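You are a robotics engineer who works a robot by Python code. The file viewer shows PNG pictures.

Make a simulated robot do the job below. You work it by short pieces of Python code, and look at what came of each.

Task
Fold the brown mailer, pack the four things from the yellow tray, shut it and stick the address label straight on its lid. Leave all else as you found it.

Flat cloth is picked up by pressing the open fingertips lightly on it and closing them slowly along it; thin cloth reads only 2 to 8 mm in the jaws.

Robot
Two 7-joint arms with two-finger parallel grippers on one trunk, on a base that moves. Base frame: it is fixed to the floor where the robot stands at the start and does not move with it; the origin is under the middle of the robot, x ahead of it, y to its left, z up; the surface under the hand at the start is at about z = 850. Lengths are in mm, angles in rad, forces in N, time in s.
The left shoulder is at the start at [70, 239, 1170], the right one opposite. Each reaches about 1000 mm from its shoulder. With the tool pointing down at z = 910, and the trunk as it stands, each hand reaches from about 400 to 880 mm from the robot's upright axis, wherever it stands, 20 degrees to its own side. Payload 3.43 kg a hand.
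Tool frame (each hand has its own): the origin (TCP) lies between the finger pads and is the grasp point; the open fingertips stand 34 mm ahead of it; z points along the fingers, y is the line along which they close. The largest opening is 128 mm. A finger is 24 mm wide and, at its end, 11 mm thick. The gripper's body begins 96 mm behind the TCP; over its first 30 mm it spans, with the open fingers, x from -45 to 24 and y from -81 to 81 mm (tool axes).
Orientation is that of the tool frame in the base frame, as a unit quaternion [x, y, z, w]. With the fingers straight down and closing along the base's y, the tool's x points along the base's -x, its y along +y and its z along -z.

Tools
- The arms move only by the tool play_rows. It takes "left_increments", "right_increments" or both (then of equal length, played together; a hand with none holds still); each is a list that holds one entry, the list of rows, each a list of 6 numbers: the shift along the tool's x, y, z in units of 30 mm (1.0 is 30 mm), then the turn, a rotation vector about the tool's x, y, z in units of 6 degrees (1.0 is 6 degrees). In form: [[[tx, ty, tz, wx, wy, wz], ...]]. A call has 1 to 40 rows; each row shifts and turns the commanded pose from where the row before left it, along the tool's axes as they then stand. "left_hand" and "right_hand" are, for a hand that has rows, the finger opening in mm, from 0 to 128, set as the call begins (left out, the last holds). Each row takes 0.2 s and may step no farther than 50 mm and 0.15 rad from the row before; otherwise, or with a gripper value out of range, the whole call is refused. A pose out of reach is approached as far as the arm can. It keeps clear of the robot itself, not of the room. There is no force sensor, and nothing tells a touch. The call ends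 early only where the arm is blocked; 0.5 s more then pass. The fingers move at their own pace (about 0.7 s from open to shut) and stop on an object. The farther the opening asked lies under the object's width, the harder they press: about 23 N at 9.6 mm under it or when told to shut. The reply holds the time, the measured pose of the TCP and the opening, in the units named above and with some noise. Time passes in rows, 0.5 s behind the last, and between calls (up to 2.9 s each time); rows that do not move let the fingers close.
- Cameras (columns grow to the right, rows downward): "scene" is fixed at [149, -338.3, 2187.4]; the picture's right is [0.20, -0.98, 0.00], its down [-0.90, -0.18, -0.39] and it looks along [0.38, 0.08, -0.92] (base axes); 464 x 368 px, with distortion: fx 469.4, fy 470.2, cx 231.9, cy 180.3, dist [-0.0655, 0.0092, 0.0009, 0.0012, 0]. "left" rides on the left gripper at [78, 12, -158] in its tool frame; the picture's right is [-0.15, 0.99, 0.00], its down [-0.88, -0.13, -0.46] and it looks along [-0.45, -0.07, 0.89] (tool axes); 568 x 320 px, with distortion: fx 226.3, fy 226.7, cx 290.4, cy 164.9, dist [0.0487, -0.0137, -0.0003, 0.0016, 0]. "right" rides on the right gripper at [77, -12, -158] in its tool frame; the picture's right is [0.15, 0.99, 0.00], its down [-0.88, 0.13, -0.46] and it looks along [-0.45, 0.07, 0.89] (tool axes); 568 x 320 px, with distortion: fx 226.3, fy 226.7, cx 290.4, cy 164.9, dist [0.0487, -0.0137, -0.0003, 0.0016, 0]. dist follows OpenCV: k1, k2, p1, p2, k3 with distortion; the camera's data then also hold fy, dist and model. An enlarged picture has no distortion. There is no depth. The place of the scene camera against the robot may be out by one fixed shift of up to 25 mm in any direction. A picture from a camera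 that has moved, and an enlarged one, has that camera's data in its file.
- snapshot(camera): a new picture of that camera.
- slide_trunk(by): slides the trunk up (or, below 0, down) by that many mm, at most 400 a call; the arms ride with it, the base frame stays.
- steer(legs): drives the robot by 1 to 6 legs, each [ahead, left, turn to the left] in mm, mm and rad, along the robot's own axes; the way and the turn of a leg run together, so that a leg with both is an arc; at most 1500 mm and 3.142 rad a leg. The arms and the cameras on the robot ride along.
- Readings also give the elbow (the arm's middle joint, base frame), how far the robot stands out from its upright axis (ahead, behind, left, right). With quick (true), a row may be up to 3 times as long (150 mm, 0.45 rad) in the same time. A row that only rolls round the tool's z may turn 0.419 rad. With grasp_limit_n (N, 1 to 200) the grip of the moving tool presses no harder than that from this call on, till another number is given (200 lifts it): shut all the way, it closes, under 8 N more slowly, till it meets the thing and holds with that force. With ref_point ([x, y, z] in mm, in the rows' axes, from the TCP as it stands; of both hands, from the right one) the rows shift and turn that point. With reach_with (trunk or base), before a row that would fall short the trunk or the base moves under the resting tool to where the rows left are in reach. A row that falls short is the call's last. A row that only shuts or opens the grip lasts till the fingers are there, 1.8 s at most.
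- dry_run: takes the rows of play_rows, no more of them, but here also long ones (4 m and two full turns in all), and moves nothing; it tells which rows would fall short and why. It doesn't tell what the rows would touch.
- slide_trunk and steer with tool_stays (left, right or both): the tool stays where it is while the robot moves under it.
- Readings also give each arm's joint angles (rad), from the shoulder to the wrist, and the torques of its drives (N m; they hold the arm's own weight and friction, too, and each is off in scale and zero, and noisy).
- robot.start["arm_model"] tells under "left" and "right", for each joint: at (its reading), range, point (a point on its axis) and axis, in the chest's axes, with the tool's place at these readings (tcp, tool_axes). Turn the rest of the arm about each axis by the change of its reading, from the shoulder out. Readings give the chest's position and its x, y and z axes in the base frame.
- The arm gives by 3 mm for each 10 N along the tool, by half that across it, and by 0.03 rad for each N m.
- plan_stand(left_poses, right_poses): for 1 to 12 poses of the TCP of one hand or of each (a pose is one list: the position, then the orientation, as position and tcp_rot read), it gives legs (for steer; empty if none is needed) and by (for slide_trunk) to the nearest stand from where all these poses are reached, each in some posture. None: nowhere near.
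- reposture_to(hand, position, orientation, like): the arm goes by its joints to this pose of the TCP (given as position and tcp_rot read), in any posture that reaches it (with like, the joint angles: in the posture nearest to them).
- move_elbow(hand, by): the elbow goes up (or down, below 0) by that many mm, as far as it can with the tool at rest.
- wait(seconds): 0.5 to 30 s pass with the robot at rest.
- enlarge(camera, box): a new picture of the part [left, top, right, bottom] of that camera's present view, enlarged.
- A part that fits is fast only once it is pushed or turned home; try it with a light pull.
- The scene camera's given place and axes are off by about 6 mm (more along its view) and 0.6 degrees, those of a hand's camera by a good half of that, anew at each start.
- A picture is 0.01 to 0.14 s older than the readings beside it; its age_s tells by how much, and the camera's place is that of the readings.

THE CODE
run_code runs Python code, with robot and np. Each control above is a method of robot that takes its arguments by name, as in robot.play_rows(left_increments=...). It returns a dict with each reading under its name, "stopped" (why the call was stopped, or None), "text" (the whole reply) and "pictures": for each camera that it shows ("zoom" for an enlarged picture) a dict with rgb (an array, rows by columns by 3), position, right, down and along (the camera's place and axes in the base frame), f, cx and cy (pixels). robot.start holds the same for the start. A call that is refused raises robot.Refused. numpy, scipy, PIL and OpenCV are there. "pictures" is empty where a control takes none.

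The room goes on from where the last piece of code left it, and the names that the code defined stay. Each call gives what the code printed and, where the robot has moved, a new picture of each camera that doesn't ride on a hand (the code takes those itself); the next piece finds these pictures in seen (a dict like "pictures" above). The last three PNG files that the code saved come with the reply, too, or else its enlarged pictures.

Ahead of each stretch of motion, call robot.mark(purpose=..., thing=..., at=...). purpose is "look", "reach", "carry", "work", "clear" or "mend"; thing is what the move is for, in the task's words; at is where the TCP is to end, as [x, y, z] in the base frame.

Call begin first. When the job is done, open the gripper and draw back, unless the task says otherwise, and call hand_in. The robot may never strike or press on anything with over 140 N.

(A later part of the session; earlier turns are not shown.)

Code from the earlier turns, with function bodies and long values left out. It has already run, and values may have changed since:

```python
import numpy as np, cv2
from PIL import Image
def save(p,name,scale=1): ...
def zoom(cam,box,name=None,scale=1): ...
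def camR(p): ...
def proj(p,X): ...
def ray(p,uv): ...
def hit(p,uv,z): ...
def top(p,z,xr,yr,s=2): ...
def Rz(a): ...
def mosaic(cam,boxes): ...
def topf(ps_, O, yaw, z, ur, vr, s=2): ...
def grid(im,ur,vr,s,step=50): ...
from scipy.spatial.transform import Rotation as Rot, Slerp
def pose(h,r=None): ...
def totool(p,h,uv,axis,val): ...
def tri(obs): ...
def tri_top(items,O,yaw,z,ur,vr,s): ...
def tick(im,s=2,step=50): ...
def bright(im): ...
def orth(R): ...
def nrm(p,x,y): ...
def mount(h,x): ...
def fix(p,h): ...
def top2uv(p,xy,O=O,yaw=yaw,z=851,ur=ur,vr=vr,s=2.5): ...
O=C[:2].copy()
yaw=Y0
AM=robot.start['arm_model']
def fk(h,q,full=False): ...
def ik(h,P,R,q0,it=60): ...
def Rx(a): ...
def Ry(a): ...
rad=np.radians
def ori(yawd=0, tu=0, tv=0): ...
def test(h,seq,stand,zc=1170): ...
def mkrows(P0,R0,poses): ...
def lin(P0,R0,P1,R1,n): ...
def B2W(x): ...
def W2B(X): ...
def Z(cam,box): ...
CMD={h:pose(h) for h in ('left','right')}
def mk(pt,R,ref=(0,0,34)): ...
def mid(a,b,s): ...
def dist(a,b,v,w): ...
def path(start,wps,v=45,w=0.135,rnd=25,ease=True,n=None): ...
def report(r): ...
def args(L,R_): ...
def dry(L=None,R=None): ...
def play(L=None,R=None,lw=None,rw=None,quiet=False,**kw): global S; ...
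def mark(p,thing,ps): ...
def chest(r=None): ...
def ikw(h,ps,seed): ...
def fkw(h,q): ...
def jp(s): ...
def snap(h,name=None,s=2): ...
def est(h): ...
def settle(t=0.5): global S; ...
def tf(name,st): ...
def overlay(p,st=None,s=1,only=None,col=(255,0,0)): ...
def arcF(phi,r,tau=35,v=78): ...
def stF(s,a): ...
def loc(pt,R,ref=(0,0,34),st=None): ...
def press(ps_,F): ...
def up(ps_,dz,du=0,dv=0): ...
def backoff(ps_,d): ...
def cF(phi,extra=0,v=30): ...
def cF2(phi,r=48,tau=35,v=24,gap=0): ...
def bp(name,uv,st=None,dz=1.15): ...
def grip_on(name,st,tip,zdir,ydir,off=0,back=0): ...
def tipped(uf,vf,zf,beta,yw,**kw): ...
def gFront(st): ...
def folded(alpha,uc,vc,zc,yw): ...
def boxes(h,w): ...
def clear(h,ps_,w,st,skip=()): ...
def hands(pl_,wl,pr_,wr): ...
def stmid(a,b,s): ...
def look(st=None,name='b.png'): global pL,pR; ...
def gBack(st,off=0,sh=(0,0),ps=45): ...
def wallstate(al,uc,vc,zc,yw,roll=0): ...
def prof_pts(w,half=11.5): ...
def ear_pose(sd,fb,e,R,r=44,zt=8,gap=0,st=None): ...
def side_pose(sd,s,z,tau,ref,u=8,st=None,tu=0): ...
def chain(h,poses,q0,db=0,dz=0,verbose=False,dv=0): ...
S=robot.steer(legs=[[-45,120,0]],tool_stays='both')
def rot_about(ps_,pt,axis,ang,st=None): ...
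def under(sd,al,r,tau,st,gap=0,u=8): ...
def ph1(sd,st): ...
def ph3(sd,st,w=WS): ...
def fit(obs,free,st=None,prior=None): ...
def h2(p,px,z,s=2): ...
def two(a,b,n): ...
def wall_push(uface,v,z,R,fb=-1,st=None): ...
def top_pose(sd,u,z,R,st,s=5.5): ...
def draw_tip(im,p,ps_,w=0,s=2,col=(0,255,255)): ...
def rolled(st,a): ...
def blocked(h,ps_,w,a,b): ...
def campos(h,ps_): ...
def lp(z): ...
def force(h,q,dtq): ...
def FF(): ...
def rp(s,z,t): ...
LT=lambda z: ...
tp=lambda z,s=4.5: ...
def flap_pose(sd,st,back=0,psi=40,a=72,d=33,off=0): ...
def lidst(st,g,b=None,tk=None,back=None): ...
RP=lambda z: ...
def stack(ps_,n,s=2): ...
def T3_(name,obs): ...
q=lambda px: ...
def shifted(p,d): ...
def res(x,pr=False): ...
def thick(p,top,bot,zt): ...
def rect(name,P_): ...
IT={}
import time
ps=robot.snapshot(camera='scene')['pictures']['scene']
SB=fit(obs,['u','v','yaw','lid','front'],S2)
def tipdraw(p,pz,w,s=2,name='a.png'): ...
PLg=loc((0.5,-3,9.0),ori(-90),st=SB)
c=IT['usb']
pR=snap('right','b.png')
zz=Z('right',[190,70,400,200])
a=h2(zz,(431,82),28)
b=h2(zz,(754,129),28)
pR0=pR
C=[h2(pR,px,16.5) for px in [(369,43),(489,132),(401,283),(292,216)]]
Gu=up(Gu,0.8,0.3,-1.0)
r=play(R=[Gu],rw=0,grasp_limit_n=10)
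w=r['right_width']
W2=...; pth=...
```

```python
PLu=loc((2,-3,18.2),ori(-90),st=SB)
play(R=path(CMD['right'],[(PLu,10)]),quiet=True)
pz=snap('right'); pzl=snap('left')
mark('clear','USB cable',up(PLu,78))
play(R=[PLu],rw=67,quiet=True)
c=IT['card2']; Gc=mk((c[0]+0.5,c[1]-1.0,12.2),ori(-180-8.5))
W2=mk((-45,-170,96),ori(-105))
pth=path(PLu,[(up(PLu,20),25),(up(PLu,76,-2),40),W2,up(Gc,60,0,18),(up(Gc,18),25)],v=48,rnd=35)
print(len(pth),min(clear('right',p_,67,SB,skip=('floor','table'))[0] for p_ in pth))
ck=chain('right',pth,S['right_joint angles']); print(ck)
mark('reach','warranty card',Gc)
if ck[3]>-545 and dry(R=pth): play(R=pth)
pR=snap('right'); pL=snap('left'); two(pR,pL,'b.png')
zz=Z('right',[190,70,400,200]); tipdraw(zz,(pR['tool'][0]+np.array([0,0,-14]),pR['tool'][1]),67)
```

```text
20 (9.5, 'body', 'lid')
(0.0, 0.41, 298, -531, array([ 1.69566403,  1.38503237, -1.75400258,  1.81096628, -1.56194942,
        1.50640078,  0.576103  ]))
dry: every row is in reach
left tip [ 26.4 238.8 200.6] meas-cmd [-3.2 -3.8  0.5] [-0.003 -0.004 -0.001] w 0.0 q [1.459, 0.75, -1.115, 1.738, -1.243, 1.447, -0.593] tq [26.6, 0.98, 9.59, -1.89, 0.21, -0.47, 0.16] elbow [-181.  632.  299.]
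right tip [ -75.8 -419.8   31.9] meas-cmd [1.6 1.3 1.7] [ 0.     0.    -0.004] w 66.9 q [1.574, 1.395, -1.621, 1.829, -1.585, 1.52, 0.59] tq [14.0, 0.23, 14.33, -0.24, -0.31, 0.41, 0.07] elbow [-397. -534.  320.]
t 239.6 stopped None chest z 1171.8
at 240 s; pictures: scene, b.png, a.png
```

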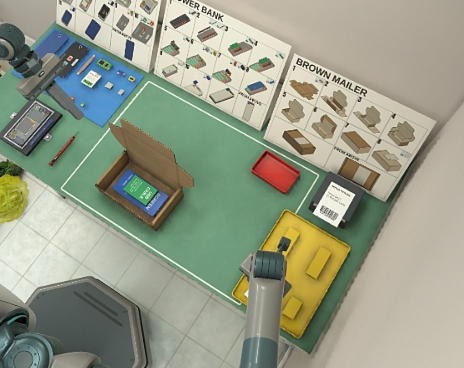

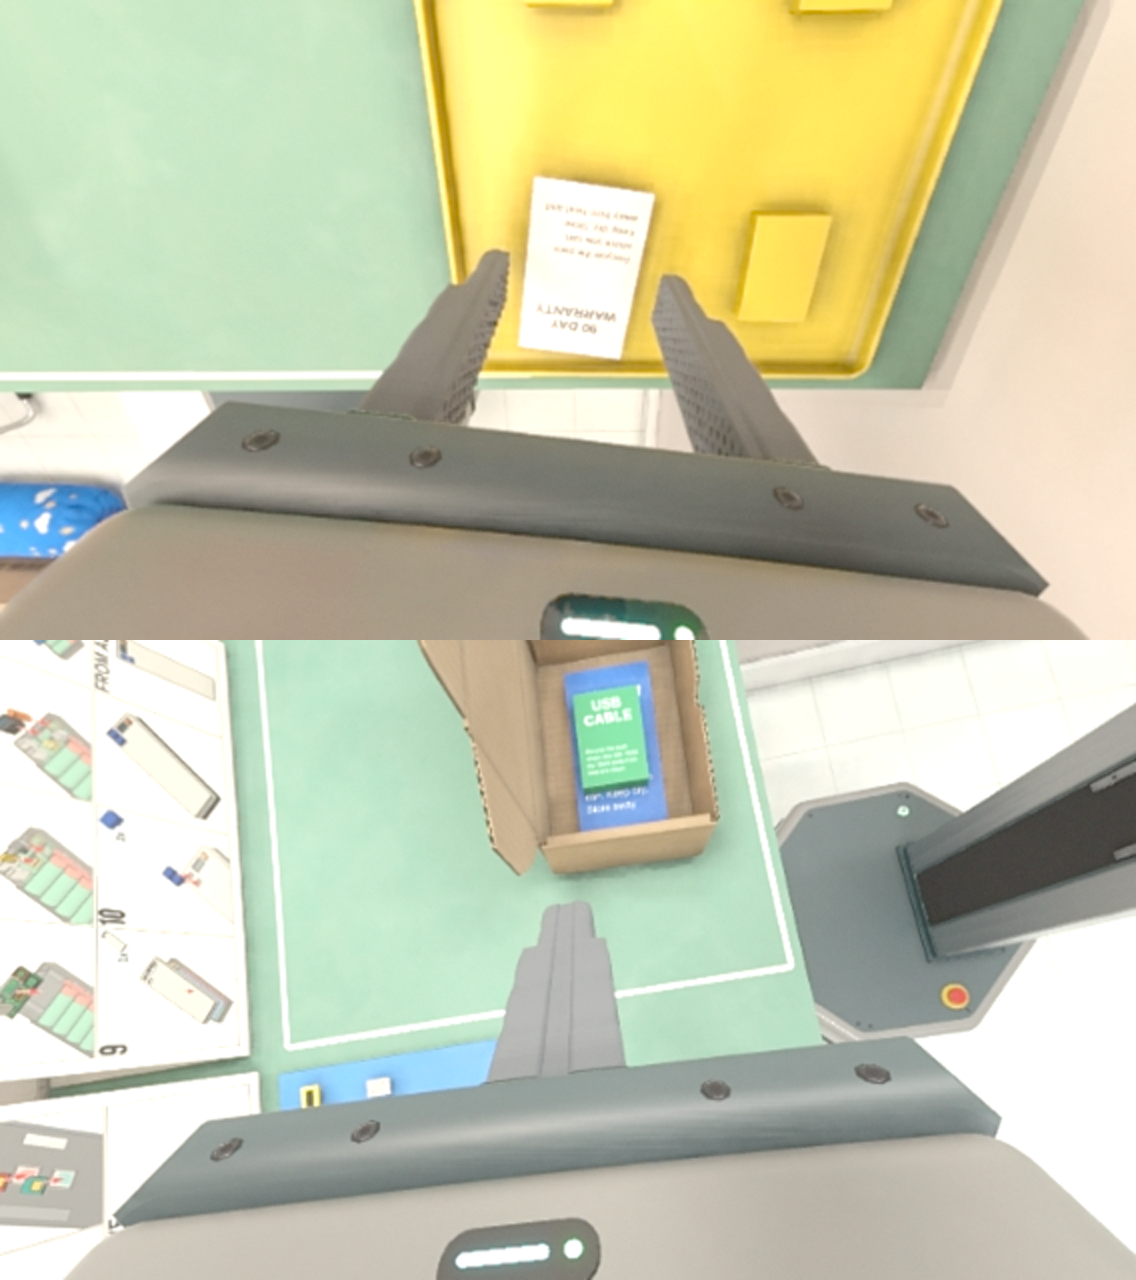

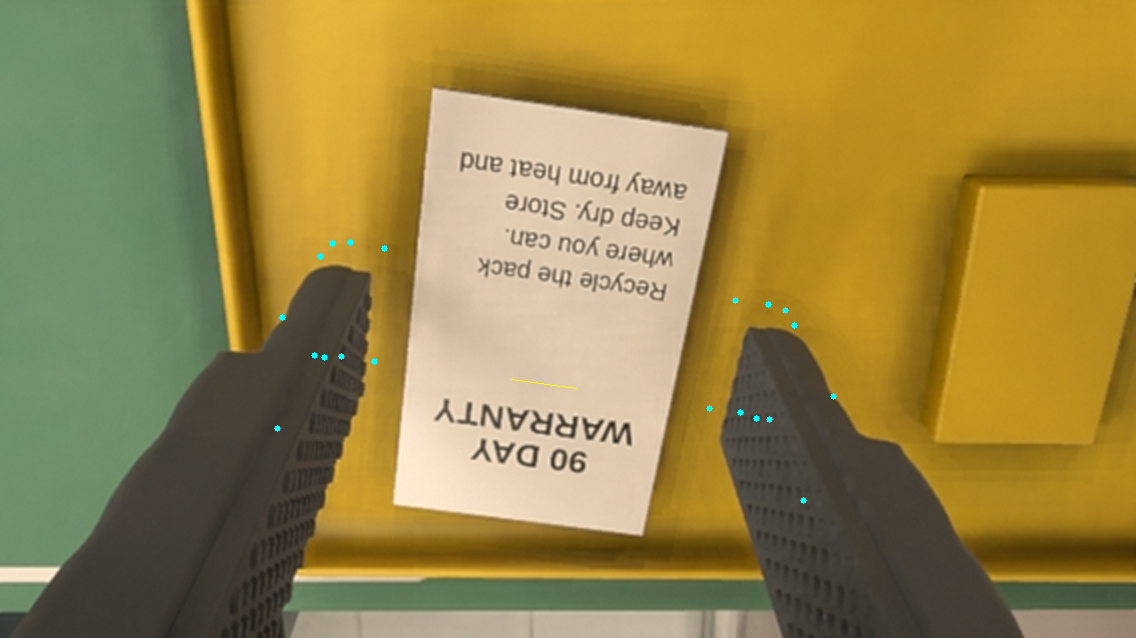

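```python
C=[h2(zz,px,16.5) for px in [(432,88),(728,132),(644,535),(394,504)]]; rect('card',C)
Gc=up(Gc,-0.5,-0.8,0.5)
play(R=path(CMD['right'],[Gc],v=12),rw=63,quiet=True)
r=play(R=[Gc],rw=0,grasp_limit_n=5)
w=r['right_width']; print(w)
if 50<w<57:
    PLc=loc((2,-3,29.6),ori(-90),st=SB)
    mark('carry','warranty card',PLc)
    W2=mk((-45,-170,98),ori(-100))
    pth=path(Gc,[(up(Gc,25),25),up(Gc,65,0,25),W2,loc((0,-22,96),ori(-90),st=SB),(up(PLc,14),35)],v=48,rnd=30)
    print(len(pth),min(clear('right',p_,w,SB,skip=('floor','table'))[0] for p_ in pth))
    print([W2B(p_[0]+34*p_[1][:,2]).round().tolist() for p_ in pth[-9:]])
    play(R=pth)
look(SB,'a.png')
```

```text
card centre [ -77.6 -418.8] len 84.9 wid 53.5 yaw -8.1 -8.1
left tip [ 26.4 238.8 200.6] meas-cmd [-3.2 -3.8  0.5] [-0.003 -0.004 -0.001] w 0.0 q [1.459, 0.75, -1.115, 1.738, -1.243, 1.447, -0.593] tq [27.23, 1.13, 9.49, -1.81, 0.23, -0.47, 0.17] elbow [-181.  632.  299.]
right tip [ -79.6 -418.6   13.1] meas-cmd [-1.3  1.8  1.4] [ 0.004  0.    -0.004] w 53.5 q [1.541, 1.396, -1.632, 1.833, -1.597, 1.482, 0.592] tq [14.05, 0.57, 14.17, -1.26, -0.25, 0.37, 0.07] elbow [-401. -533.  315.]
t 241.5 stopped None chest z 1171.8
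53.5
20 (10.9, 'body', 'lid')
[[-51.0, -211.0, 94.0], [-48.0, -191.0, 96.0], [-44.0, -162.0, 97.0], [-39.0, -117.0, 97.0], [-34.0, -71.0, 97.0], [-29.0, -25.0, 96.0], [-24.0, 14.0, 86.0], [-22.0, 29.0, 56.0], [-22.0, 33.0, 44.0]]
left tip [ 27.6 241.7 200.7] meas-cmd [-2.  -0.9  0.6] [-0.003 -0.003  0.001] w 0.0 q [1.466, 0.75, -1.114, 1.74, -1.239, 1.452, -0.588] tq [26.4, 0.64, 10.0, -1.36, 0.17, -0.53, 0.24] elbow [-179.  633.  296.]
right tip [-22.1  34.7  44.2] meas-cmd [-0.2  1.   0.6] [0.005 0.004 0.002] w 53.5 q [1.606, 0.501, -1.618, 1.895, -1.552, 1.527, -0.127] tq [23.84, 1.47, 14.69, -0.16, -0.39, 0.18, -0.12] elbow [-117. -294.  327.]
t 246.6 stopped None chest z 1166.7
at 247 s; pictures: scene, a.png
```

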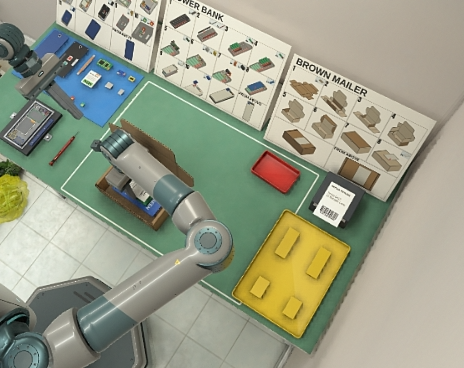

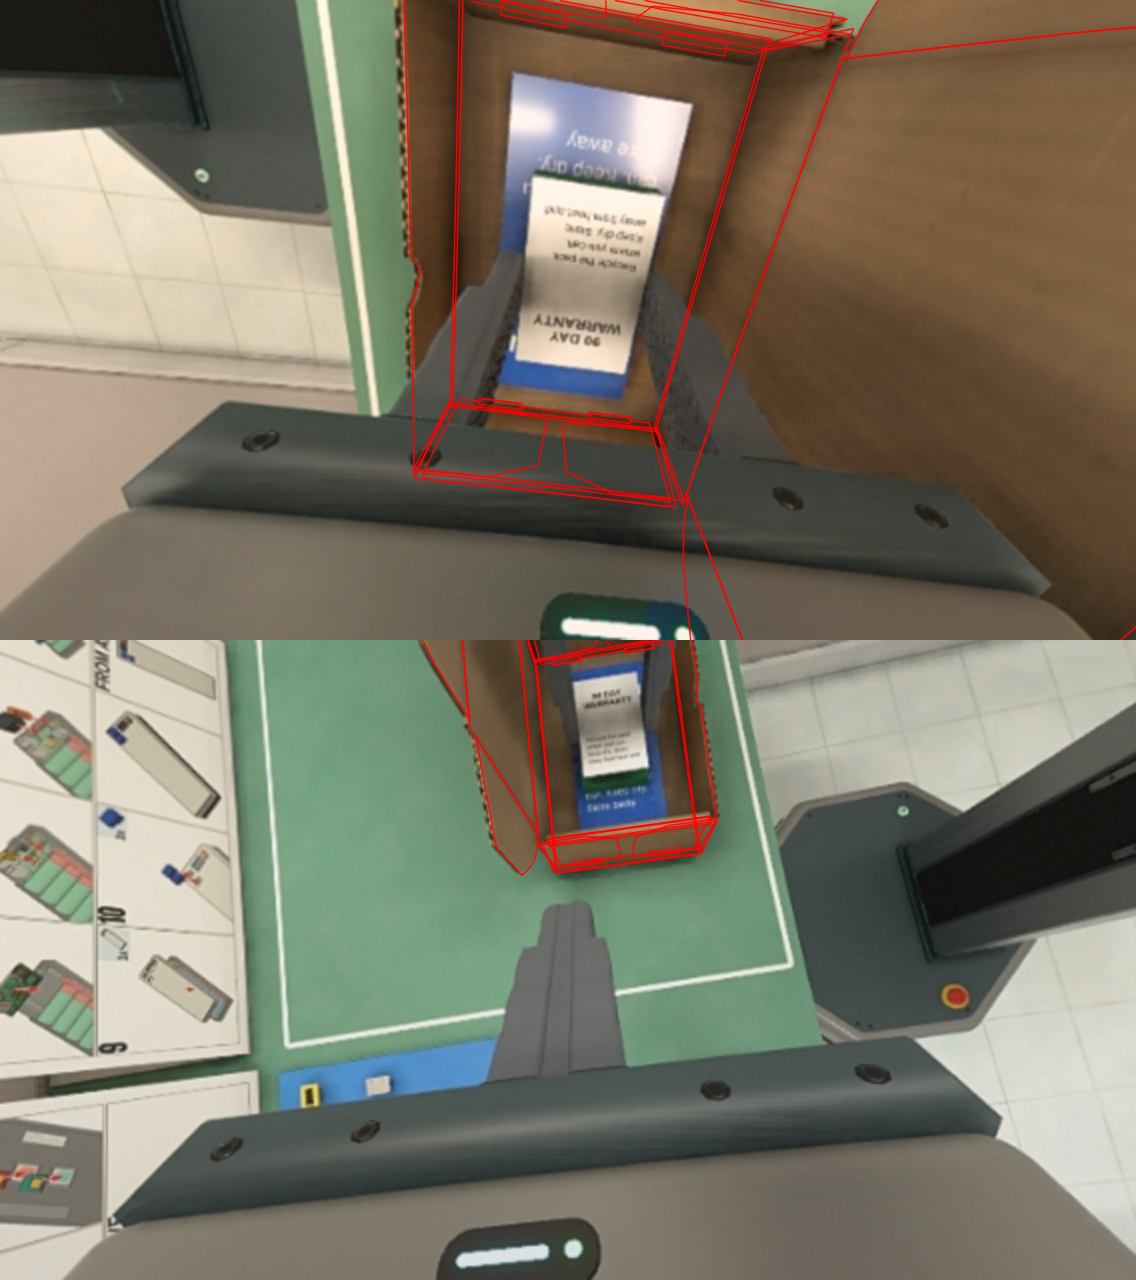

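```python
PLc=loc((2,-2.5,30.0),ori(-90),st=SB)
play(R=path(CMD['right'],[(PLc,8)]),quiet=True)
mark('clear','warranty card',up(PLc,70))
play(R=[PLc],rw=62)
look(SB,'a.png')
zp=Z('scene',[262,50,442,205]); save(zp,'b.png',2)
```

```text
left tip [ 27.7 241.8 200.7] meas-cmd [-1.9 -0.8  0.6] [-0.003 -0.003  0.001] w 0.0 q [1.466, 0.75, -1.114, 1.74, -1.239, 1.452, -0.588] tq [26.69, 0.65, 9.55, -1.39, 0.24, -0.55, 0.18] elbow [-178.  634.  297.]
right tip [-21.6  34.8  31.3] meas-cmd [0.1 0.9 1.3] [-0.003  0.002  0.002] w 61.6 q [1.588, 0.494, -1.63, 1.895, -1.578, 1.518, -0.12] tq [24.2, -0.47, 13.11, -0.25, -0.34, 0.42, 0.12] elbow [-114. -291.  322.]
t 248.2 stopped None chest z 1166.7
at 248 s; pictures: scene, a.png, b.png
```

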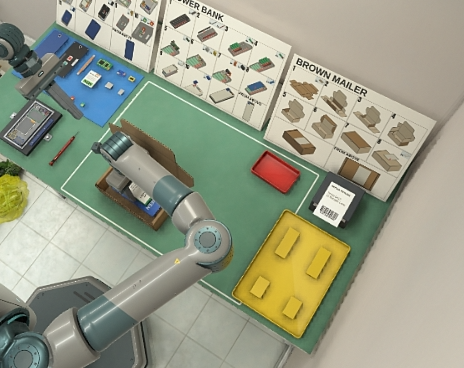

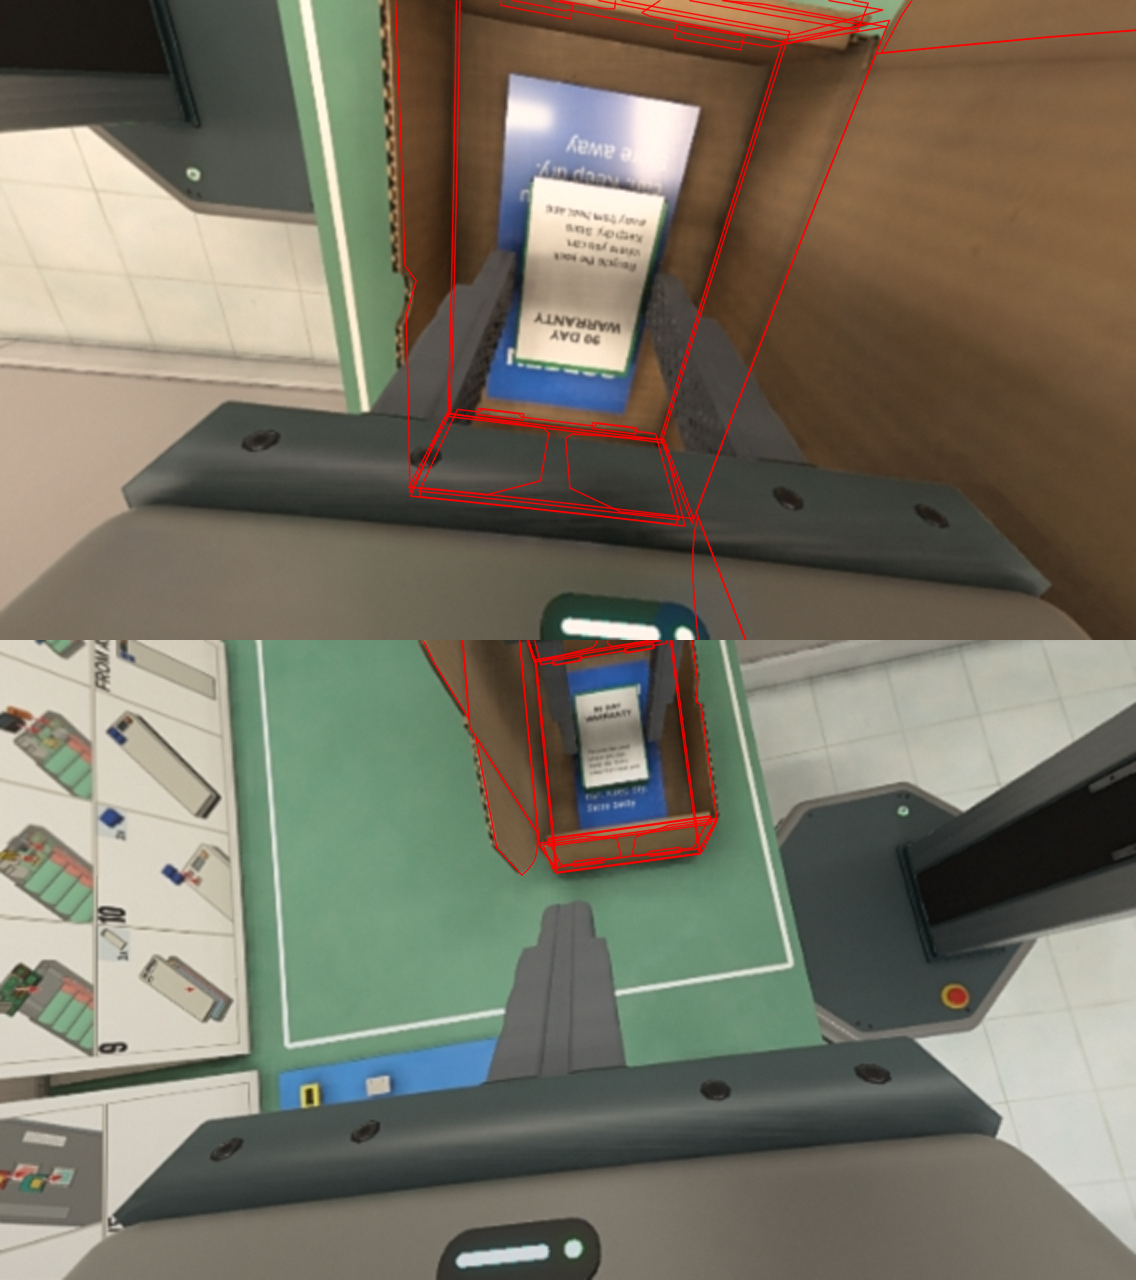

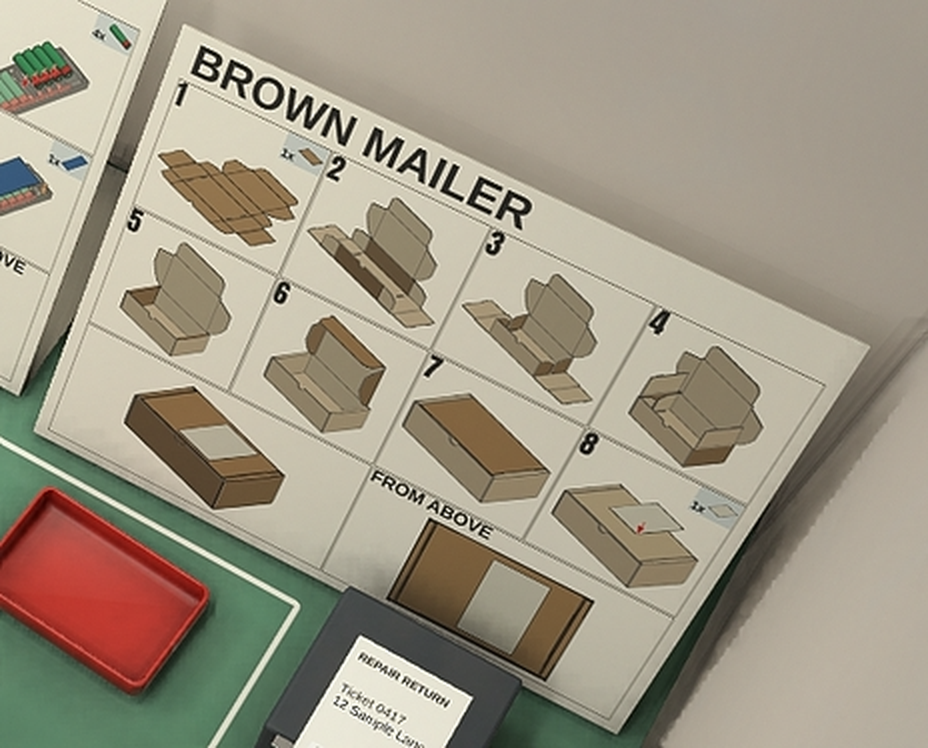

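```python
print(np.round(AM['left']['range'],2).tolist()); print(np.round(AM['right']['range'],2).tolist())
def tuck_pose(sd,st,back=0,t=48,vv=62,flip=1,off=0):
    return grip_on('tuck',st,(258+t,sd*vv),(0,-sd,0),(0,0,sd*flip),off,back)
g0=SB['back']+SB['lid']-90; print('gamma',g0)
qL=np.array(S['left_joint angles']); qR=np.array(S['right_joint angles'])
for flip in (1,-1):
    P0=tuck_pose(1,SB,60,flip=flip)
    seq=path(CMD['left'],[P0,tuck_pose(1,SB,flip=flip)])
    a=chain('left',seq,qL); print('flip',flip,'approach',a)
    seq2=[tuck_pose(1,dict(SB,tuck=t),flip=flip) for t in range(0,151,10)]
    b=chain('left',seq2,a[4]); print('  roll',b)
    print('  ',clear('left',seq2[-1],2.3,dict(SB,tuck=150),skip=('tuck',))[:4])
for psi in (15,20,28):
  for db in (0,-100):
    for sd,h,q0 in ((1,'left',qL),(-1,'right',qR)):
        st0=lidst(SB,g0,0,75)
        fp=lambda st,back=0: flap_pose(sd,st,back,psi,62,40)
        seq=path(CMD[h],[up(CMD[h],100),fp(st0,60),fp(st0)])
        seq+=[fp(lidst(SB,g0,b,75)) for b in range(0,96,8)]
        a=chain(h,seq,q0,db)
        b=chain(h,[fp(lidst(SB,g,95,75)) for g in range(-5,41,5)],a[4],db)
        print(psi,db,h,a[:4],b[:4],b[4].round(2))
  s1=lidst(SB,40,95,75); print(clear('left',flap_pose(1,s1,0,psi,62,40),2.3,s1,skip=('flapL',))[:4],hands(flap_pose(1,s1,0,psi,62,40),2.3,flap_pose(-1,s1,0,psi,62,40),2.3))
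```

```text
[[-1.15, 2.97], [-0.4, 2.57], [-2.57, 2.57], [0.03, 2.51], [-2.86, 2.86], [-2.01, 2.01], [-3.0, 3.0]]
[[-1.15, 2.97], [-0.4, 2.57], [-2.57, 2.57], [0.03, 2.51], [-2.86, 2.86], [-2.01, 2.01], [-3.0, 3.0]]
gamma -5.299999999999997
flip 1 approach (0.0, 0.58, 132, 558, array([ 1.01132812,  0.5248381 , -0.82960719,  1.55125055, -0.82046293,
        0.93770419, -1.0046902 ]))
  roll (144.1, 0.02, -21, 366, array([ 0.59614094,  0.00690941, -0.00613412,  1.60826249, -1.53413603,
        1.60687645, -2.98197   ]))
   [(-0.2, 'shank+', 'flapL'), (2.6, 'shank+', 'lid'), (6.3, 'tip+', 'flapL'), (6.3, 'tip+', 'lid')]
flip -1 approach (264.5, 0.02, 17, 355, array([ 0.77469205, -0.02317852,  0.02693394,  1.55219176, -1.55950517,
        1.63573868, -2.98197   ]))
  roll (907.2, 0.02, -22, 350, array([ 0.59714648,  0.03181162, -0.03636668,  1.60751894, -1.51036332,
        1.57581814, -0.32229624]))
   [(-0.2, 'shank-', 'flapL'), (2.6, 'shank-', 'lid'), (6.3, 'tip-', 'flapL'), (6.3, 'tip-', 'lid')]
15 0 left (0.0, 0.38, 305, 466) (0.0, 0.16, 241, 397) [ 1.78  0.14 -2.03  2.36 -2.48  1.74  2.36]
15 0 right (0.0, 0.4, 316, -415) (73.5, 0.02, 233, -377) [ 1.68  0.64 -2.03  2.49 -2.7   1.79  2.16]
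15 -100 left (0.0, 0.32, 317, 430) (0.0, 0.32, 241, 419) [ 1.74  0.25 -1.99  2.11 -2.54  1.52  2.1 ]
15 -100 right (0.0, 0.34, 316, -362) (0.0, 0.19, 241, -365) [ 1.67  0.69 -1.95  2.31 -2.68  1.52  1.95]
[(-5.5, 'shank+', 'tuck'), (4.5, 'shank-', 'tuck'), (10.0, 'tip-', 'inL'), (10.0, 'tip-', 'stripL')] (35.3, 'body', 'body')
20 0 left (0.0, 0.41, 305, 473) (0.0, 0.14, 221, 382) [ 1.75  0.11 -2.08  2.37 -2.57  1.84  2.4 ]
20 0 right (0.0, 0.42, 317, -432) (82.3, 0.02, 209, -376) [ 1.68  0.59 -2.12  2.49 -2.83  1.87  2.22]
20 -100 left (0.0, 0.34, 317, 444) (0.0, 0.21, 221, 430) [ 1.71  0.23 -2.01  2.13 -2.65  1.6   2.14]
20 -100 right (0.0, 0.37, 317, -381) (0.0, 0.05, 221, -365) [ 1.62  0.68 -1.96  2.33 -2.81  1.59  1.98]
[(0.7, 'shank+', 'tuck'), (9.3, 'tip-', 'inL'), (9.3, 'tip-', 'stripL'), (9.5, 'shank-', 'tuck')] (33.0, 'body', 'body')
28 0 left (0.0, 0.44, 295, 480) (0.0, 0.03, 187, 353) [ 1.72  0.04 -2.17  2.37 -2.69  1.97  2.48]
28 0 right (0.0, 0.33, 317, -455) (82.4, 0.02, 172, -375) [ 1.83  0.34 -2.49  2.49 -2.84  1.96  2.61]
28 -100 left (0.0, 0.36, 311, 461) (0.0, 0.05, 187, 420) [ 1.67  0.2  -2.08  2.14 -2.81  1.71  2.21]
28 -100 right (0.0, 0.4, 317, -409) (61.6, 0.02, 188, -364) [ 1.75  0.55 -2.26  2.35 -2.84  1.66  2.25]
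[(8.5, 'tip-', 'inL'), (8.5, 'tip-', 'stripL'), (8.9, 'tip-', 'outL'), (9.9, 'shank+', 'tuck')] (29.5, 'body', 'body')
at 248 s; pictures: none, as the robot has not moved
```

```python
def via(a,b,ang_axis=None): pass
def label_R(pitch,yawd=0,flip=1):
    # hand pointing ahead, pitched down, jaws closing vertically; flip 1: camera on the left
    z=np.array([np.cos(rad(pitch)),0,-np.sin(rad(pitch))]); x=np.array([0,flip*1.,0]); y=np.cross(z,x)
    return Rz(rad(yawd))@np.c_[x,y,z]
def stageL1(st):
    end=tuck_pose(1,st,50,flip=-1)
    base=tuck_pose(1,st,50,flip=1)
    seq=[]
    for s in np.linspace(0,1,16)[1:]:
        m=mid(CMD['left'],base,s); seq.append((m[0],m[1]@Rz(-np.pi*s*SG)))
    seq+=[tuck_pose(1,dict(st,tuck=t),flip=-1) for t in range(0,151,10)]
    return seq
for SG in (1,-1): print(SG,chain('left',stageL1(SB),qL,-150,-100))
```

```text
1 (0.0, 0.32, 79, 458, array([ 1.17872979,  0.29062006, -0.74154735,  0.95171972, -0.84387913,
        1.25159608, -0.65224586]))
-1 (899.8, 0.02, 28, 360, array([ 1.0657389 ,  0.02458245, -0.05511985,  0.95193664, -1.49726606,
        1.58748747, -0.5092835 ]))
at 248 s; pictures: none, as the robot has not moved
```

```python
SG=1
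def evalst(db,dz,dv,psi=22,gend=38,verbose=False):
    out={}
    a=chain('left',stageL1(SB),qL,db,dz,dv=dv); out['tuck']=a[:3]
    fp=lambda sd,st,back=0: flap_pose(sd,st,back,psi,62,40)
    st0=lidst(SB,g0,0,75); ends={}
    for sd,h,q0,p0 in ((1,'left',a[4],tuck_pose(1,dict(SB,tuck=150),70,flip=-1)),(-1,'right',qR,up(CMD['right'],100))):
        seq=path(p0,[fp(sd,st0,60),fp(sd,st0)],w=0.2)+[fp(sd,lidst(SB,g0,b,75)) for b in range(0,96,12)]+[fp(sd,lidst(SB,g,95,75)) for g in np.linspace(-5,gend,7)]
        b=chain(h,seq,q0,db,dz,dv=dv); out['flap'+h[0]]=b[:3]; ends[h]=(seq[-1],b[4])
    top=loc((-20,-55,110),ori(-180,-10,0),st=SB)
    lab=mk((180,-474,73),label_R(15,0,1)); pl=loc((-50,-20,70),label_R(15,0,1),st=SB)
    c=chain('right',path(ends['right'][0],[top],w=0.2),ends['right'][1],db,dz,dv=dv); out['top']=c[:3]
    for fl in (1,-1):
        lab=mk((180,-474,73),label_R(15,0,fl)); pl=loc((-50,-20,70),label_R(15,0,fl),st=SB)
        d=chain('right',path(top,[backoff(lab,60),lab],w=0.2),c[4],db,dz,dv=dv); out['lab%d'%fl]=d[:4]
        e=chain('right',path(lab,[backoff(up(lab,20),130),up(pl,30),pl],w=0.2),d[4],db,dz,dv=dv); out['pl%d'%fl]=e[:4]
    return out
for db in (-100,-170,-240):
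    for dz in (0,-80,-160):
        for dv in (0,):
            print(db,dz,dv,evalst(db,dz,dv))
```

```text
-100 0 0 {'tuck': (0.0, 0.51, 102), 'flapl': (0.0, 0.19, 124), 'flapr': (0.0, 0.06, 223), 'top': (0.0, 0.17, 241), 'lab1': (25.7, 0.02, 143, -514), 'pl1': (218.3, 0.02, -89, -530), 'lab-1': (0.0, 0.12, 143, -519), 'pl-1': (216.3, 0.02, -90, -525)}
-100 -80 0 {'tuck': (0.0, 0.41, 59), 'flapl': (0.0, 0.24, 80), 'flapr': (0.0, 0.14, 223), 'top': (0.0, 0.17, 241), 'lab1': (0.0, 0.03, 143, -520), 'pl1': (137.2, 0.02, 37, -540), 'lab-1': (0.0, 0.29, 143, -524), 'pl-1': (216.3, 0.02, -49, -539)}
-100 -160 0 {'tuck': (0.0, 0.3, 23), 'flapl': (0.0, 0.13, 44), 'flapr': (0.1, 0.14, 223), 'top': (0.0, 0.2, 241), 'lab1': (0.0, 0.38, 143, -520), 'pl1': (33.1, 0.02, 140, -540), 'lab-1': (0.0, 0.53, 143, -524), 'pl-1': (114.5, 0.02, 75, -540)}
-170 0 0 {'tuck': (889.8, 0.02, 240), 'flapl': (2510.2, 0.02, -362), 'flapr': (0.0, 0.09, 223), 'top': (0.0, 0.2, 241), 'lab1': (0.0, 0.02, 143, -485), 'pl1': (237.2, 0.02, -81, -512), 'lab-1': (0.0, 0.46, 143, -491), 'pl-1': (228.6, 0.02, -79, -504)}
-170 -80 0 {'tuck': (0.0, 0.32, 105), 'flapl': (1074.8, 0.02, 130), 'flapr': (8.9, 0.14, 223), 'top': (0.0, 0.39, 241), 'lab1': (0.0, 0.07, 143, -489), 'pl1': (115.7, 0.02, 84, -523), 'lab-1': (0.0, 0.59, 143, -496), 'pl-1': (188.6, 0.02, 0, -521)}
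-170 -160 0 {'tuck': (1.3, 0.08, 59), 'flapl': (1629.7, 0.02, 91), 'flapr': (32.9, 0.06, 223), 'top': (0.0, 0.41, 241), 'lab1': (0.0, 0.35, 143, -490), 'pl1': (0.0, 0.02, 140, -523), 'lab-1': (0.0, 0.49, 143, -497), 'pl-1': (87.8, 0.02, 68, -523)}
-240 0 0 {'tuck': (85.2, 0.27, 163), 'flapl': (104.8, 0.17, 183), 'flapr': (59.4, 0.13, 223), 'top': (0.0, 0.24, 241), 'lab1': (30.7, 0.04, 147, -440), 'pl1': (262.3, 0.02, -32, -481), 'lab-1': (44.7, 0.02, 147, -448), 'pl-1': (1960.2, 0.02, 141, -490)}
-240 -80 0 {'tuck': (80.8, 0.26, 157), 'flapl': (119.7, 0.19, 177), 'flapr': (75.2, 0.18, 223), 'top': (0.0, 0.4, 241), 'lab1': (0.0, 0.23, 143, -447), 'pl1': (96.0, 0.02, 114, -496), 'lab-1': (0.0, 0.37, 143, -455), 'pl-1': (163.8, 0.02, 37, -494)}
-240 -160 0 {'tuck': (87.2, 0.18, 135), 'flapl': (146.6, 0.11, 147), 'flapr': (100.0, 0.1, 223), 'top': (0.0, 0.4, 241), 'lab1': (0.0, 0.03, 143, -448), 'pl1': (0.0, 0.02, 140, -492), 'lab-1': (0.0, 0.44, 132, -454), 'pl-1': (75.0, 0.02, 74, -496)}
at 248 s; pictures: none, as the robot has not moved
```

```python
def label_R(pitch,yawd=0,flip=1):
    z=np.array([1.,0,0]); x=np.array([0,flip*1.,0]); y=np.cross(z,x)
    return Ry(rad(pitch))@Rz(rad(yawd))@np.c_[x,y,z]
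def evlid(db,dz,dv,psi=22,gend=38):
    out={}
    a=chain('left',stageL1(SB),qL,db,dz,dv=dv); out['tuck']=a[:3]
    fp=lambda sd,st,back=0: flap_pose(sd,st,back,psi,62,40)
    st0=lidst(SB,g0,0,75); ends={}
    for sd,h,q0,p0 in ((1,'left',a[4],tuck_pose(1,dict(SB,tuck=150),70,flip=-1)),(-1,'right',qR,up(CMD['right'],100))):
        seq=path(p0,[fp(sd,st0,60),fp(sd,st0)],w=0.2)+[fp(sd,lidst(SB,g0,b,75)) for b in range(0,96,12)]+[fp(sd,lidst(SB,g,95,75)) for g in np.linspace(-5,gend,7)]
        b=chain(h,seq,q0,db,dz,dv=dv); out['flap'+h[0]]=b[:3]; ends[h]=(seq[-1],b[4])
    return out,ends
t0=time.time()
for db in (-70,-110,-140):
    for dz in (-40,-100):
        for dv in (-70,0,50):
            o,e=evlid(db,dz,dv); print(db,dz,dv,o,e['right'][1].round(2))
print(time.time()-t0)
```

```text
-70 -40 -70 {'tuck': (0.0, 0.42, 78), 'flapl': (0.0, 0.18, 102), 'flapr': (0.0, 0.14, 223)} [ 1.81  0.43 -2.03  2.38 -2.59  1.71  2.2 ]
-70 -40 0 {'tuck': (0.0, 0.49, 64), 'flapl': (0.0, 0.29, 86), 'flapr': (0.0, 0.07, 223)} [ 1.75  0.67 -1.98  2.45 -2.7   1.66  2.04]
-70 -40 50 {'tuck': (0.0, 0.53, 59), 'flapl': (0.0, 0.33, 78), 'flapr': (0.0, 0.04, 223)} [ 1.7   0.84 -1.93  2.47 -2.75  1.58  1.9 ]
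-70 -100 -70 {'tuck': (0.0, 0.34, 49), 'flapl': (0.0, 0.17, 72), 'flapr': (0.0, 0.13, 223)} [ 1.98  0.44 -2.01  2.39 -2.43  1.64  2.2 ]
-70 -100 0 {'tuck': (0.0, 0.41, 36), 'flapl': (0.0, 0.24, 57), 'flapr': (0.0, 0.05, 223)} [ 1.93  0.67 -1.98  2.46 -2.52  1.61  2.04]
-70 -100 50 {'tuck': (0.0, 0.46, 31), 'flapl': (0.0, 0.27, 50), 'flapr': (0.0, 0.03, 223)} [ 1.89  0.84 -1.94  2.48 -2.57  1.55  1.9 ]
-110 -40 -70 {'tuck': (0.0, 0.38, 96), 'flapl': (0.0, 0.21, 122), 'flapr': (0.0, 0.25, 223)} [ 1.8   0.46 -2.02  2.26 -2.61  1.61  2.12]
-110 -40 0 {'tuck': (0.0, 0.45, 85), 'flapl': (0.0, 0.28, 107), 'flapr': (0.0, 0.17, 223)} [ 1.75  0.67 -1.97  2.33 -2.69  1.55  1.97]
-110 -40 50 {'tuck': (0.0, 0.49, 81), 'flapl': (0.0, 0.3, 100), 'flapr': (0.0, 0.13, 223)} [ 1.7   0.83 -1.92  2.35 -2.74  1.48  1.86]
-110 -100 -70 {'tuck': (0.0, 0.3, 64), 'flapl': (0.0, 0.17, 90), 'flapr': (0.0, 0.24, 223)} [ 1.97  0.46 -2.02  2.28 -2.45  1.55  2.11]
-110 -100 0 {'tuck': (0.0, 0.37, 54), 'flapl': (0.0, 0.21, 76), 'flapr': (0.0, 0.17, 223)} [ 1.92  0.67 -1.98  2.34 -2.53  1.51  1.97]
-110 -100 50 {'tuck': (0.0, 0.42, 51), 'flapl': (0.0, 0.23, 70), 'flapr': (0.0, 0.15, 223)} [ 1.89  0.83 -1.94  2.36 -2.57  1.45  1.85]
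-140 -40 -70 {'tuck': (0.0, 0.35, 114), 'flapl': (0.0, 0.21, 143), 'flapr': (0.1, 0.25, 223)} [ 1.8   0.46 -2.01  2.18 -2.61  1.53  2.06]
-140 -40 0 {'tuck': (0.1, 0.41, 105), 'flapl': (0.0, 0.24, 129), 'flapr': (0.0, 0.18, 223)} [ 1.75  0.67 -1.96  2.24 -2.69  1.48  1.93]
-140 -40 50 {'tuck': (0.0, 0.46, 103), 'flapl': (0.0, 0.26, 122), 'flapr': (0.0, 0.14, 223)} [ 1.71  0.81 -1.92  2.26 -2.72  1.41  1.83]
-140 -100 -70 {'tuck': (0.0, 0.27, 80), 'flapl': (23.5, 0.02, 109), 'flapr': (0.0, 0.23, 223)} [ 1.96  0.46 -2.02  2.19 -2.46  1.48  2.06]
-140 -100 0 {'tuck': (0.0, 0.34, 72), 'flapl': (1439.9, 0.02, -318), 'flapr': (0.1, 0.18, 223)} [ 1.91  0.67 -1.98  2.25 -2.54  1.44  1.92]
-140 -100 50 {'tuck': (0.0, 0.38, 70), 'flapl': (1604.0, 0.02, -424), 'flapr': (0.1, 0.14, 223)} [ 1.88  0.81 -1.94  2.27 -2.57  1.39  1.81]
10.505833864212036
at 248 s; pictures: none, as the robot has not moved
```

```python
o,e=evlid(-115,-40,0)
top=loc((-20,-55,100),ori(-180,-10,0),st=SB)
def evlab(db,dz,dv,pitch,yw,fl,db2=None,dz2=None,dv2=None):
    c=chain('right',path(e['right'][0],[top],w=0.2),e['right'][1],db,dz,dv=dv)
    lab=mk((182,-474,73),label_R(pitch,yw,fl)); pl=loc((-38,-20,84),label_R(pitch,yw,fl),st=SB)
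    d=chain('right',path(top,[backoff(lab,60),lab],w=0.2),c[4],db,dz,dv=dv)
    k=(db if db2 is None else db2,dz if dz2 is None else dz2); 
    f=chain('right',path(lab,[backoff(up(lab,30),50),up(pl,30),pl],w=0.2),d[4],*k,dv=dv if dv2 is None else dv2)
    return d[:4],f[:4],f[4].round(2)
for db,dz,dv in ((-120,-40,0),(-120,-120,0),(-130,-120,60),(-130,-200,60)):
    for pitch,yw in ((15,0),(15,25),(25,25)):
        for fl in (1,-1):
            print(db,dz,dv,pitch,yw,fl,evlab(db,dz,dv,pitch,yw,fl))
```

```text
-120 -40 0 15 0 1 ((0.3, 0.02, 143, -510), (200.9, 0.02, -28, -510), array([ 1.9 ,  0.22, -2.4 ,  2.36, -2.84,  1.81,  0.91]))
-120 -40 0 15 0 -1 ((0.0, 0.28, 143, -514), (237.7, 0.02, -58, -505), array([ 1.21,  0.55, -1.58,  2.43, -2.84,  1.9 ,  2.98]))
-120 -40 0 15 25 1 ((0.1, 0.03, 136, -512), (35.0, 0.02, -119, -521), array([ 0.28,  0.21, -0.26,  2.4 , -2.84,  1.25, -1.32]))
-120 -40 0 15 25 -1 ((0.0, 0.49, 136, -504), (0.0, 0.1, 147, -521), array([ 1.57,  0.8 , -2.05,  2.39, -0.22, -1.2 ,  0.37]))
-120 -40 0 25 25 1 ((0.0, 0.25, 176, -508), (18.2, 0.02, 95, -518), array([ 0.92,  0.8 , -1.08,  2.39, -2.84,  1.21, -0.34]))
-120 -40 0 25 25 -1 ((0.0, 0.41, 176, -496), (0.1, 0.02, 45, -518), array([ 0.76,  0.72, -0.87,  2.39, -2.84,  1.26,  2.63]))
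-120 -120 0 15 0 1 ((0.0, 0.21, 143, -512), (41.8, 0.02, 154, -517), array([ 1.77,  0.46, -1.95,  2.42, -2.84,  1.87,  0.44]))
-120 -120 0 15 0 -1 ((0.0, 0.52, 143, -517), (130.5, 0.02, 43, -515), array([ 1.32,  0.52, -1.45,  2.44, -2.84,  1.97,  2.98]))
-120 -120 0 15 25 1 ((0.0, 0.21, 136, -516), (34.1, 0.02, -7, -524), array([ 0.86,  0.72, -0.87,  2.46, -2.84,  1.29, -0.51]))
-120 -120 0 15 25 -1 ((0.0, 0.53, 136, -505), (12.9, 0.02, -69, -524), array([ 0.69,  0.58, -0.64,  2.46, -2.84,  1.35,  2.4 ]))
-120 -120 0 25 25 1 ((0.0, 0.41, 173, -509), (0.0, 0.09, 163, -519), array([ 1.44,  0.87, -1.45,  2.43, -2.72,  1.2 , -0.06]))
-120 -120 0 25 25 -1 ((0.0, 0.52, 173, -495), (0.1, 0.04, 106, -519), array([ 1.23,  0.83, -1.19,  2.43, -2.68,  1.27,  2.92]))
-130 -120 60 15 0 1 ((0.0, 0.28, 143, -453), (42.6, 0.02, 152, -461), array([ 1.84,  0.62, -2.05,  2.46, -2.84,  1.73,  0.44]))
-130 -120 60 15 0 -1 ((0.0, 0.55, 143, -457), (117.7, 0.02, 52, -461), array([ 1.27,  0.69, -1.38,  2.47, -2.84,  1.83,  2.98]))
-130 -120 60 15 25 1 ((35.2, 0.02, 138, -456), (28.1, 0.02, 40, -468), array([ 0.89,  0.94, -0.9 ,  2.43, -2.84,  1.08, -0.43]))
-130 -120 60 15 25 -1 ((30.4, 0.34, 137, -438), (2515.8, 0.02, -469, -442), array([ 1.55,  1.04, -1.72,  2.45, -2.84,  1.02, -2.98]))
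-130 -120 60 25 25 1 ((45.0, 0.28, 175, -448), (39.9, 0.12, 151, -464), array([ 1.36,  1.03, -1.34,  2.4 , -2.65,  1.04, -0.2 ]))
-130 -120 60 25 25 -1 ((47.7, 0.1, 174, -426), (2154.4, 0.02, -507, -413), array([ 1.94,  0.98, -2.07,  2.4 , -2.84,  0.89, -2.91]))
-130 -200 60 15 0 1 ((0.0, 0.41, 143, -452), (0.0, 0.05, 154, -459), array([ 1.83,  0.69, -1.73,  2.46, -2.72,  1.74,  0.21]))
-130 -200 60 15 0 -1 ((0.0, 0.44, 128, -454), (9.8, 0.02, 55, -460), array([ 1.36,  0.65, -1.19,  2.46, -2.84,  1.9 ,  2.92]))
-130 -200 60 15 25 1 ((31.4, 0.02, 120, -453), (2304.7, 0.02, -591, -334), array([ 2.95,  0.38,  0.85,  0.05,  1.03,  1.99, -1.19]))
-130 -200 60 15 25 -1 ((28.6, 0.34, 115, -432), (2428.5, 0.02, -571, -439), array([ 1.98,  1.01, -1.97,  2.44, -2.84,  0.95, -2.96]))
-130 -200 60 25 25 1 ((79.7, 0.15, 139, -442), (44.5, 0.14, 130, -460), array([ 1.63,  1.03, -1.39,  2.38, -2.41,  1.06, -0.21]))
-130 -200 60 25 25 -1 ((47.2, 0.02, 154, -415), (2367.4, 0.02, -588, -337), array([ 0.42, -0.38, -1.22,  0.05, -0.84,  1.99, -2.98]))
at 248 s; pictures: none, as the robot has not moved
```

```python
pics=[(k,v) for k,v in list(globals().items()) if isinstance(v,dict) and 'rgb' in v and 'position' in v and v['rgb'].shape[:2]==(320,568)]
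print([k for k,v in pics])
ur=(-1500,-150); vr=(-700,1000)
def floorview(pp):
    us=np.arange(ur[1],ur[0],-2.5); vs=np.arange(vr[1],vr[0],-2.5); V,U=np.meshgrid(vs,us)
    P=np.stack([U.ravel(),V.ravel(),np.zeros(U.size)],1)@Rz(yaw).T+np.array([O[0],O[1],0])
    c=(P-pp['position'])@camR(pp).T; ok=((c[:,2]>20)&(np.hypot(c[:,0],c[:,1])<1.6*c[:,2])).reshape(U.shape)
    uv=proj(pp,P).astype(np.float32); im=cv2.remap(pp['rgb'],uv[:,0].reshape(U.shape),uv[:,1].reshape(U.shape),cv2.INTER_LINEAR); im[~ok]=0
    im=grid(im,ur,vr,0.4,250)
    cv2.circle(im,(int((vr[1]-119)*.4),int((ur[1]+579)*.4)),120,(255,0,0),1); cv2.circle(im,(int((vr[1]-119)*.4),int((ur[1]+800)*.4)),120,(0,0,255),1)
    return im
Image.fromarray(np.vstack([np.hstack([floorview(pL),floorview(pR)]),np.hstack([floorview(pR0),floorview(fix(ps,'scene'))])])).save('a.png')
```

```text
['pl', 'pr', 'pl2', 'pr2', 'pR', 'pL', 'pz', 'pR0', 'pzl']
at 248 s; pictures: a.png
```

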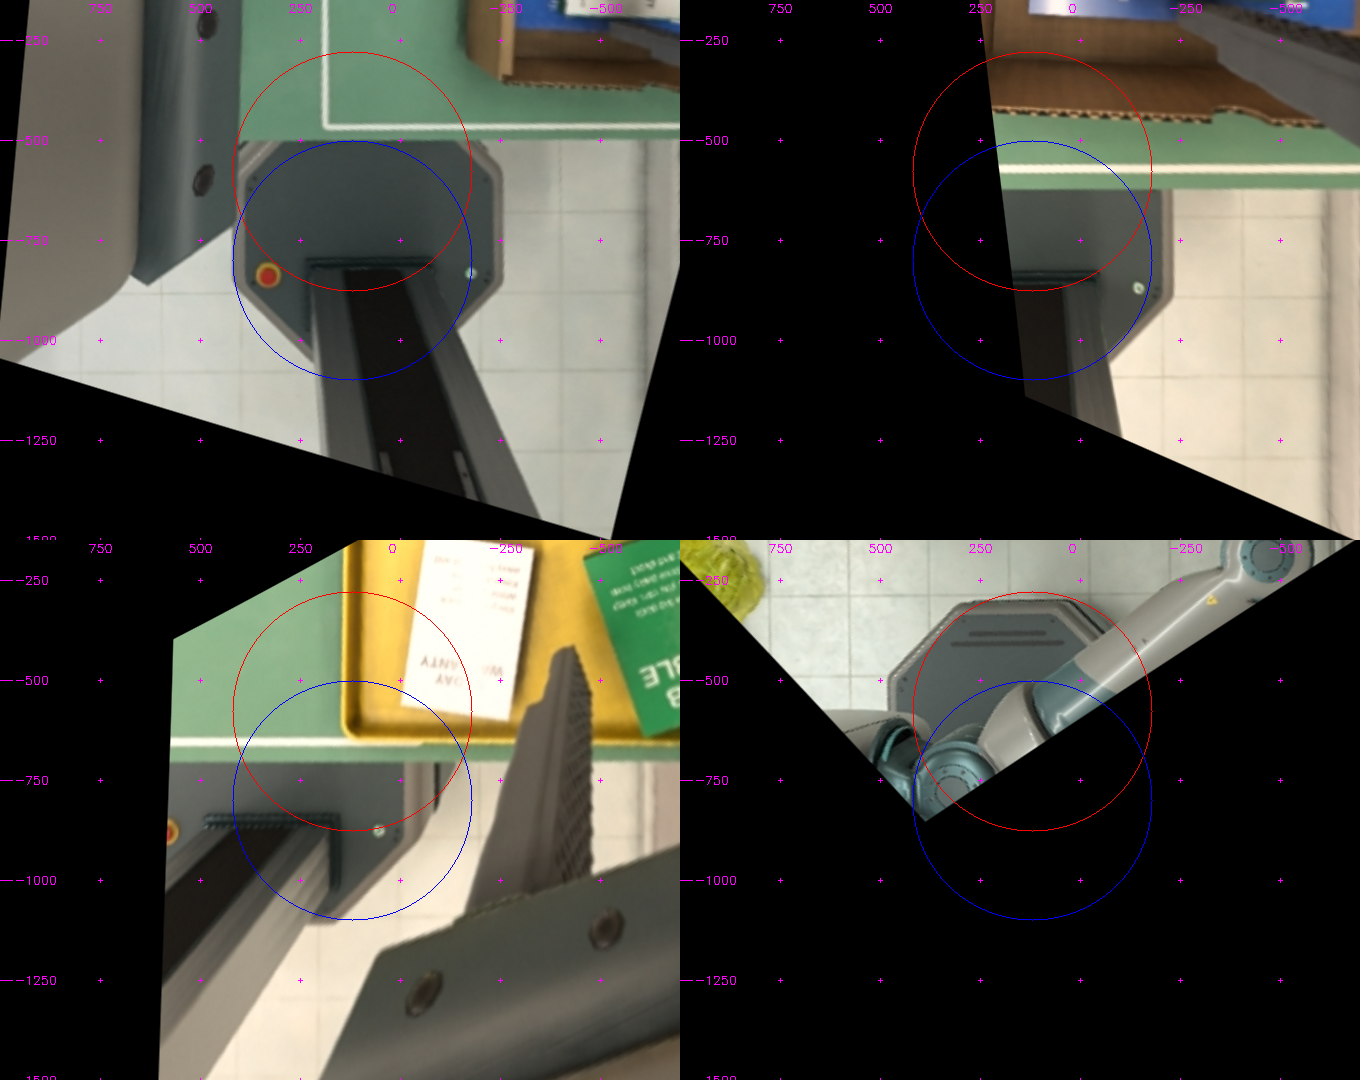

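```python
PSI=22; FA,FD=62,40
fp=lambda sd,st,back=0,off=0: flap_pose(sd,st,back,PSI,FA,FD,off)
preR=fp(-1,SB,62)
pthR=path(CMD['right'],[(up(CMD['right'],25),25),loc((-3,-15,105),ori(-90),st=SB),mid(loc((25,-185,175),ori(-90),st=SB),preR,0.15),preR],v=40,rnd=30)
print(len(pthR),[clear('right',p_,62,SB,skip=('floor','table'))[0] for p_ in pthR])
base=tuck_pose(1,SB,58,flip=1); N=27
ss=[(x*x*(3-2*x))*0.25+x*0.75 for x in np.linspace(0,1,N+1)[1:]]
pthL=[]
for s in ss:
    m=mid(CMD['left'],base,s); pthL.append((m[0]+Rz(yaw)@np.array([0,35,10])*np.sin(np.pi*s),m[1]@Rz(-np.pi*s)))
print(max(np.linalg.norm(Rot.from_matrix(a[1].T@b[1]).as_rotvec()) for a,b in zip([CMD['left']]+pthL,pthL)))
print([clear('left',p_,26,SB,skip=('floor',))[0] for p_ in pthL[::3]+pthL[-1:]])
print(chain('left',pthL,qL),chain('right',pthR,qR))
dry(L=pthL,R=pthR)
```

```text
11 [(10.6, 'body', 'lid'), (14.0, 'body', 'lid'), (19.0, 'body', 'tuck'), (15.3, 'body', 'tuck'), (15.4, 'body', 'tuck'), (13.9, 'shank+', 'flapR'), (11.8, 'tip+', 'flapR'), (12.0, 'tip+', 'flapR'), (16.6, 'tip+', 'flapR'), (29.0, 'tip+', 'flapR'), (35.0, 'tip+', 'flapR')]
0.1399104064743776
[(65.4, 'tip-', 'flapL'), (71.2, 'tip-', 'flapL'), (75.4, 'tip-', 'flapL'), (75.7, 'tip-', 'flapL'), (70.1, 'tip-', 'flapL'), (60.2, 'tip-', 'flapL'), (51.8, 'tip-', 'flapL'), (51.0, 'tip-', 'flapL'), (40.2, 'tip+', 'tuck'), (29.7, 'tip+', 'tuck')]
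(0.0, 0.57, 234, 630, array([ 1.30463093,  0.74135854, -1.34455095,  1.52766463, -0.22825979,
        0.86269292,  1.71030889])) (0.0, 0.38, 309, -419, array([ 1.74282723,  0.85361468, -1.53221346,  1.53236311, -1.12157353,
        1.54092174, -0.78561794]))
dry: every row is in reach
at 248 s; pictures: scene
```

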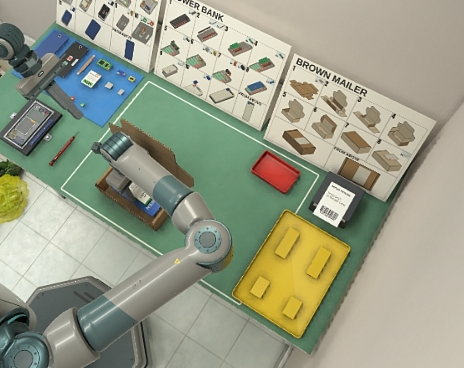

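```python
pthR=path(CMD['right'],[(up(CMD['right'],25),25),loc((-3,-15,105),ori(-90),st=SB),mid(loc((25,-185,175),ori(-90),st=SB),preR,0.15),preR],v=40,rnd=30,n=22)
mark('reach','mailer lid',tuck_pose(1,SB,0,flip=-1))
play(L=pthL,R=pthR,lw=26)
b4={h:pose(h,S) for h in ('left','right')}
r=robot.steer(legs=[[-115,0,0]],tool_stays='both'); S=r; print(r['stopped'],r['robot x, y, heading']); report(r)
look(SB,'a.png')
```

```text
left tip [ 69.1 153.7 240.1] meas-cmd [-1.3  1.5 -0.1] [-0.     0.002  0.005] w 26.0 q [1.269, 0.75, -1.29, 1.552, -0.278, 0.859, 1.745] tq [26.88, 2.8, 10.32, 0.51, 0.72, -0.01, 0.19] elbow [-189.  632.  227.]
right tip [  48.6 -127.2  183.7] meas-cmd [-3.  -0.2  1. ] [ 0.005 -0.003 -0.001] w 61.6 q [1.651, 0.86, -1.379, 1.564, -1.185, 1.602, -0.74] tq [22.61, -0.05, 14.58, 0.43, 0.24, 0.05, 0.17] elbow [-206. -424.  351.]
t 255.0 stopped None chest z 1169.9
None [15.4, 370.4, -0.369]
left tip [ 69.3 154.3 240.6] meas-cmd [-1.1  2.1  0.4] [-0.     0.     0.003] w 26.0 q [1.346, 0.489, -1.286, 0.962, -0.276, 1.182, 1.689] tq [33.36, 1.24, 8.38, 0.8, 0.83, -0.13, 0.22] elbow [-242.  539.  243.]
right tip [  49.9 -126.3  183.4] meas-cmd [-1.7  0.7  0.7] [ 0.005 -0.003  0.001] w 61.6 q [1.665, 0.599, -1.405, 1.002, -1.236, 1.686, -1.033] tq [27.97, -0.36, 12.05, 1.16, 0.16, -0.1, 0.09] elbow [-253. -332.  363.]
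t 258.0 stopped None chest z 1172.7
at 258 s; pictures: scene, a.png
```

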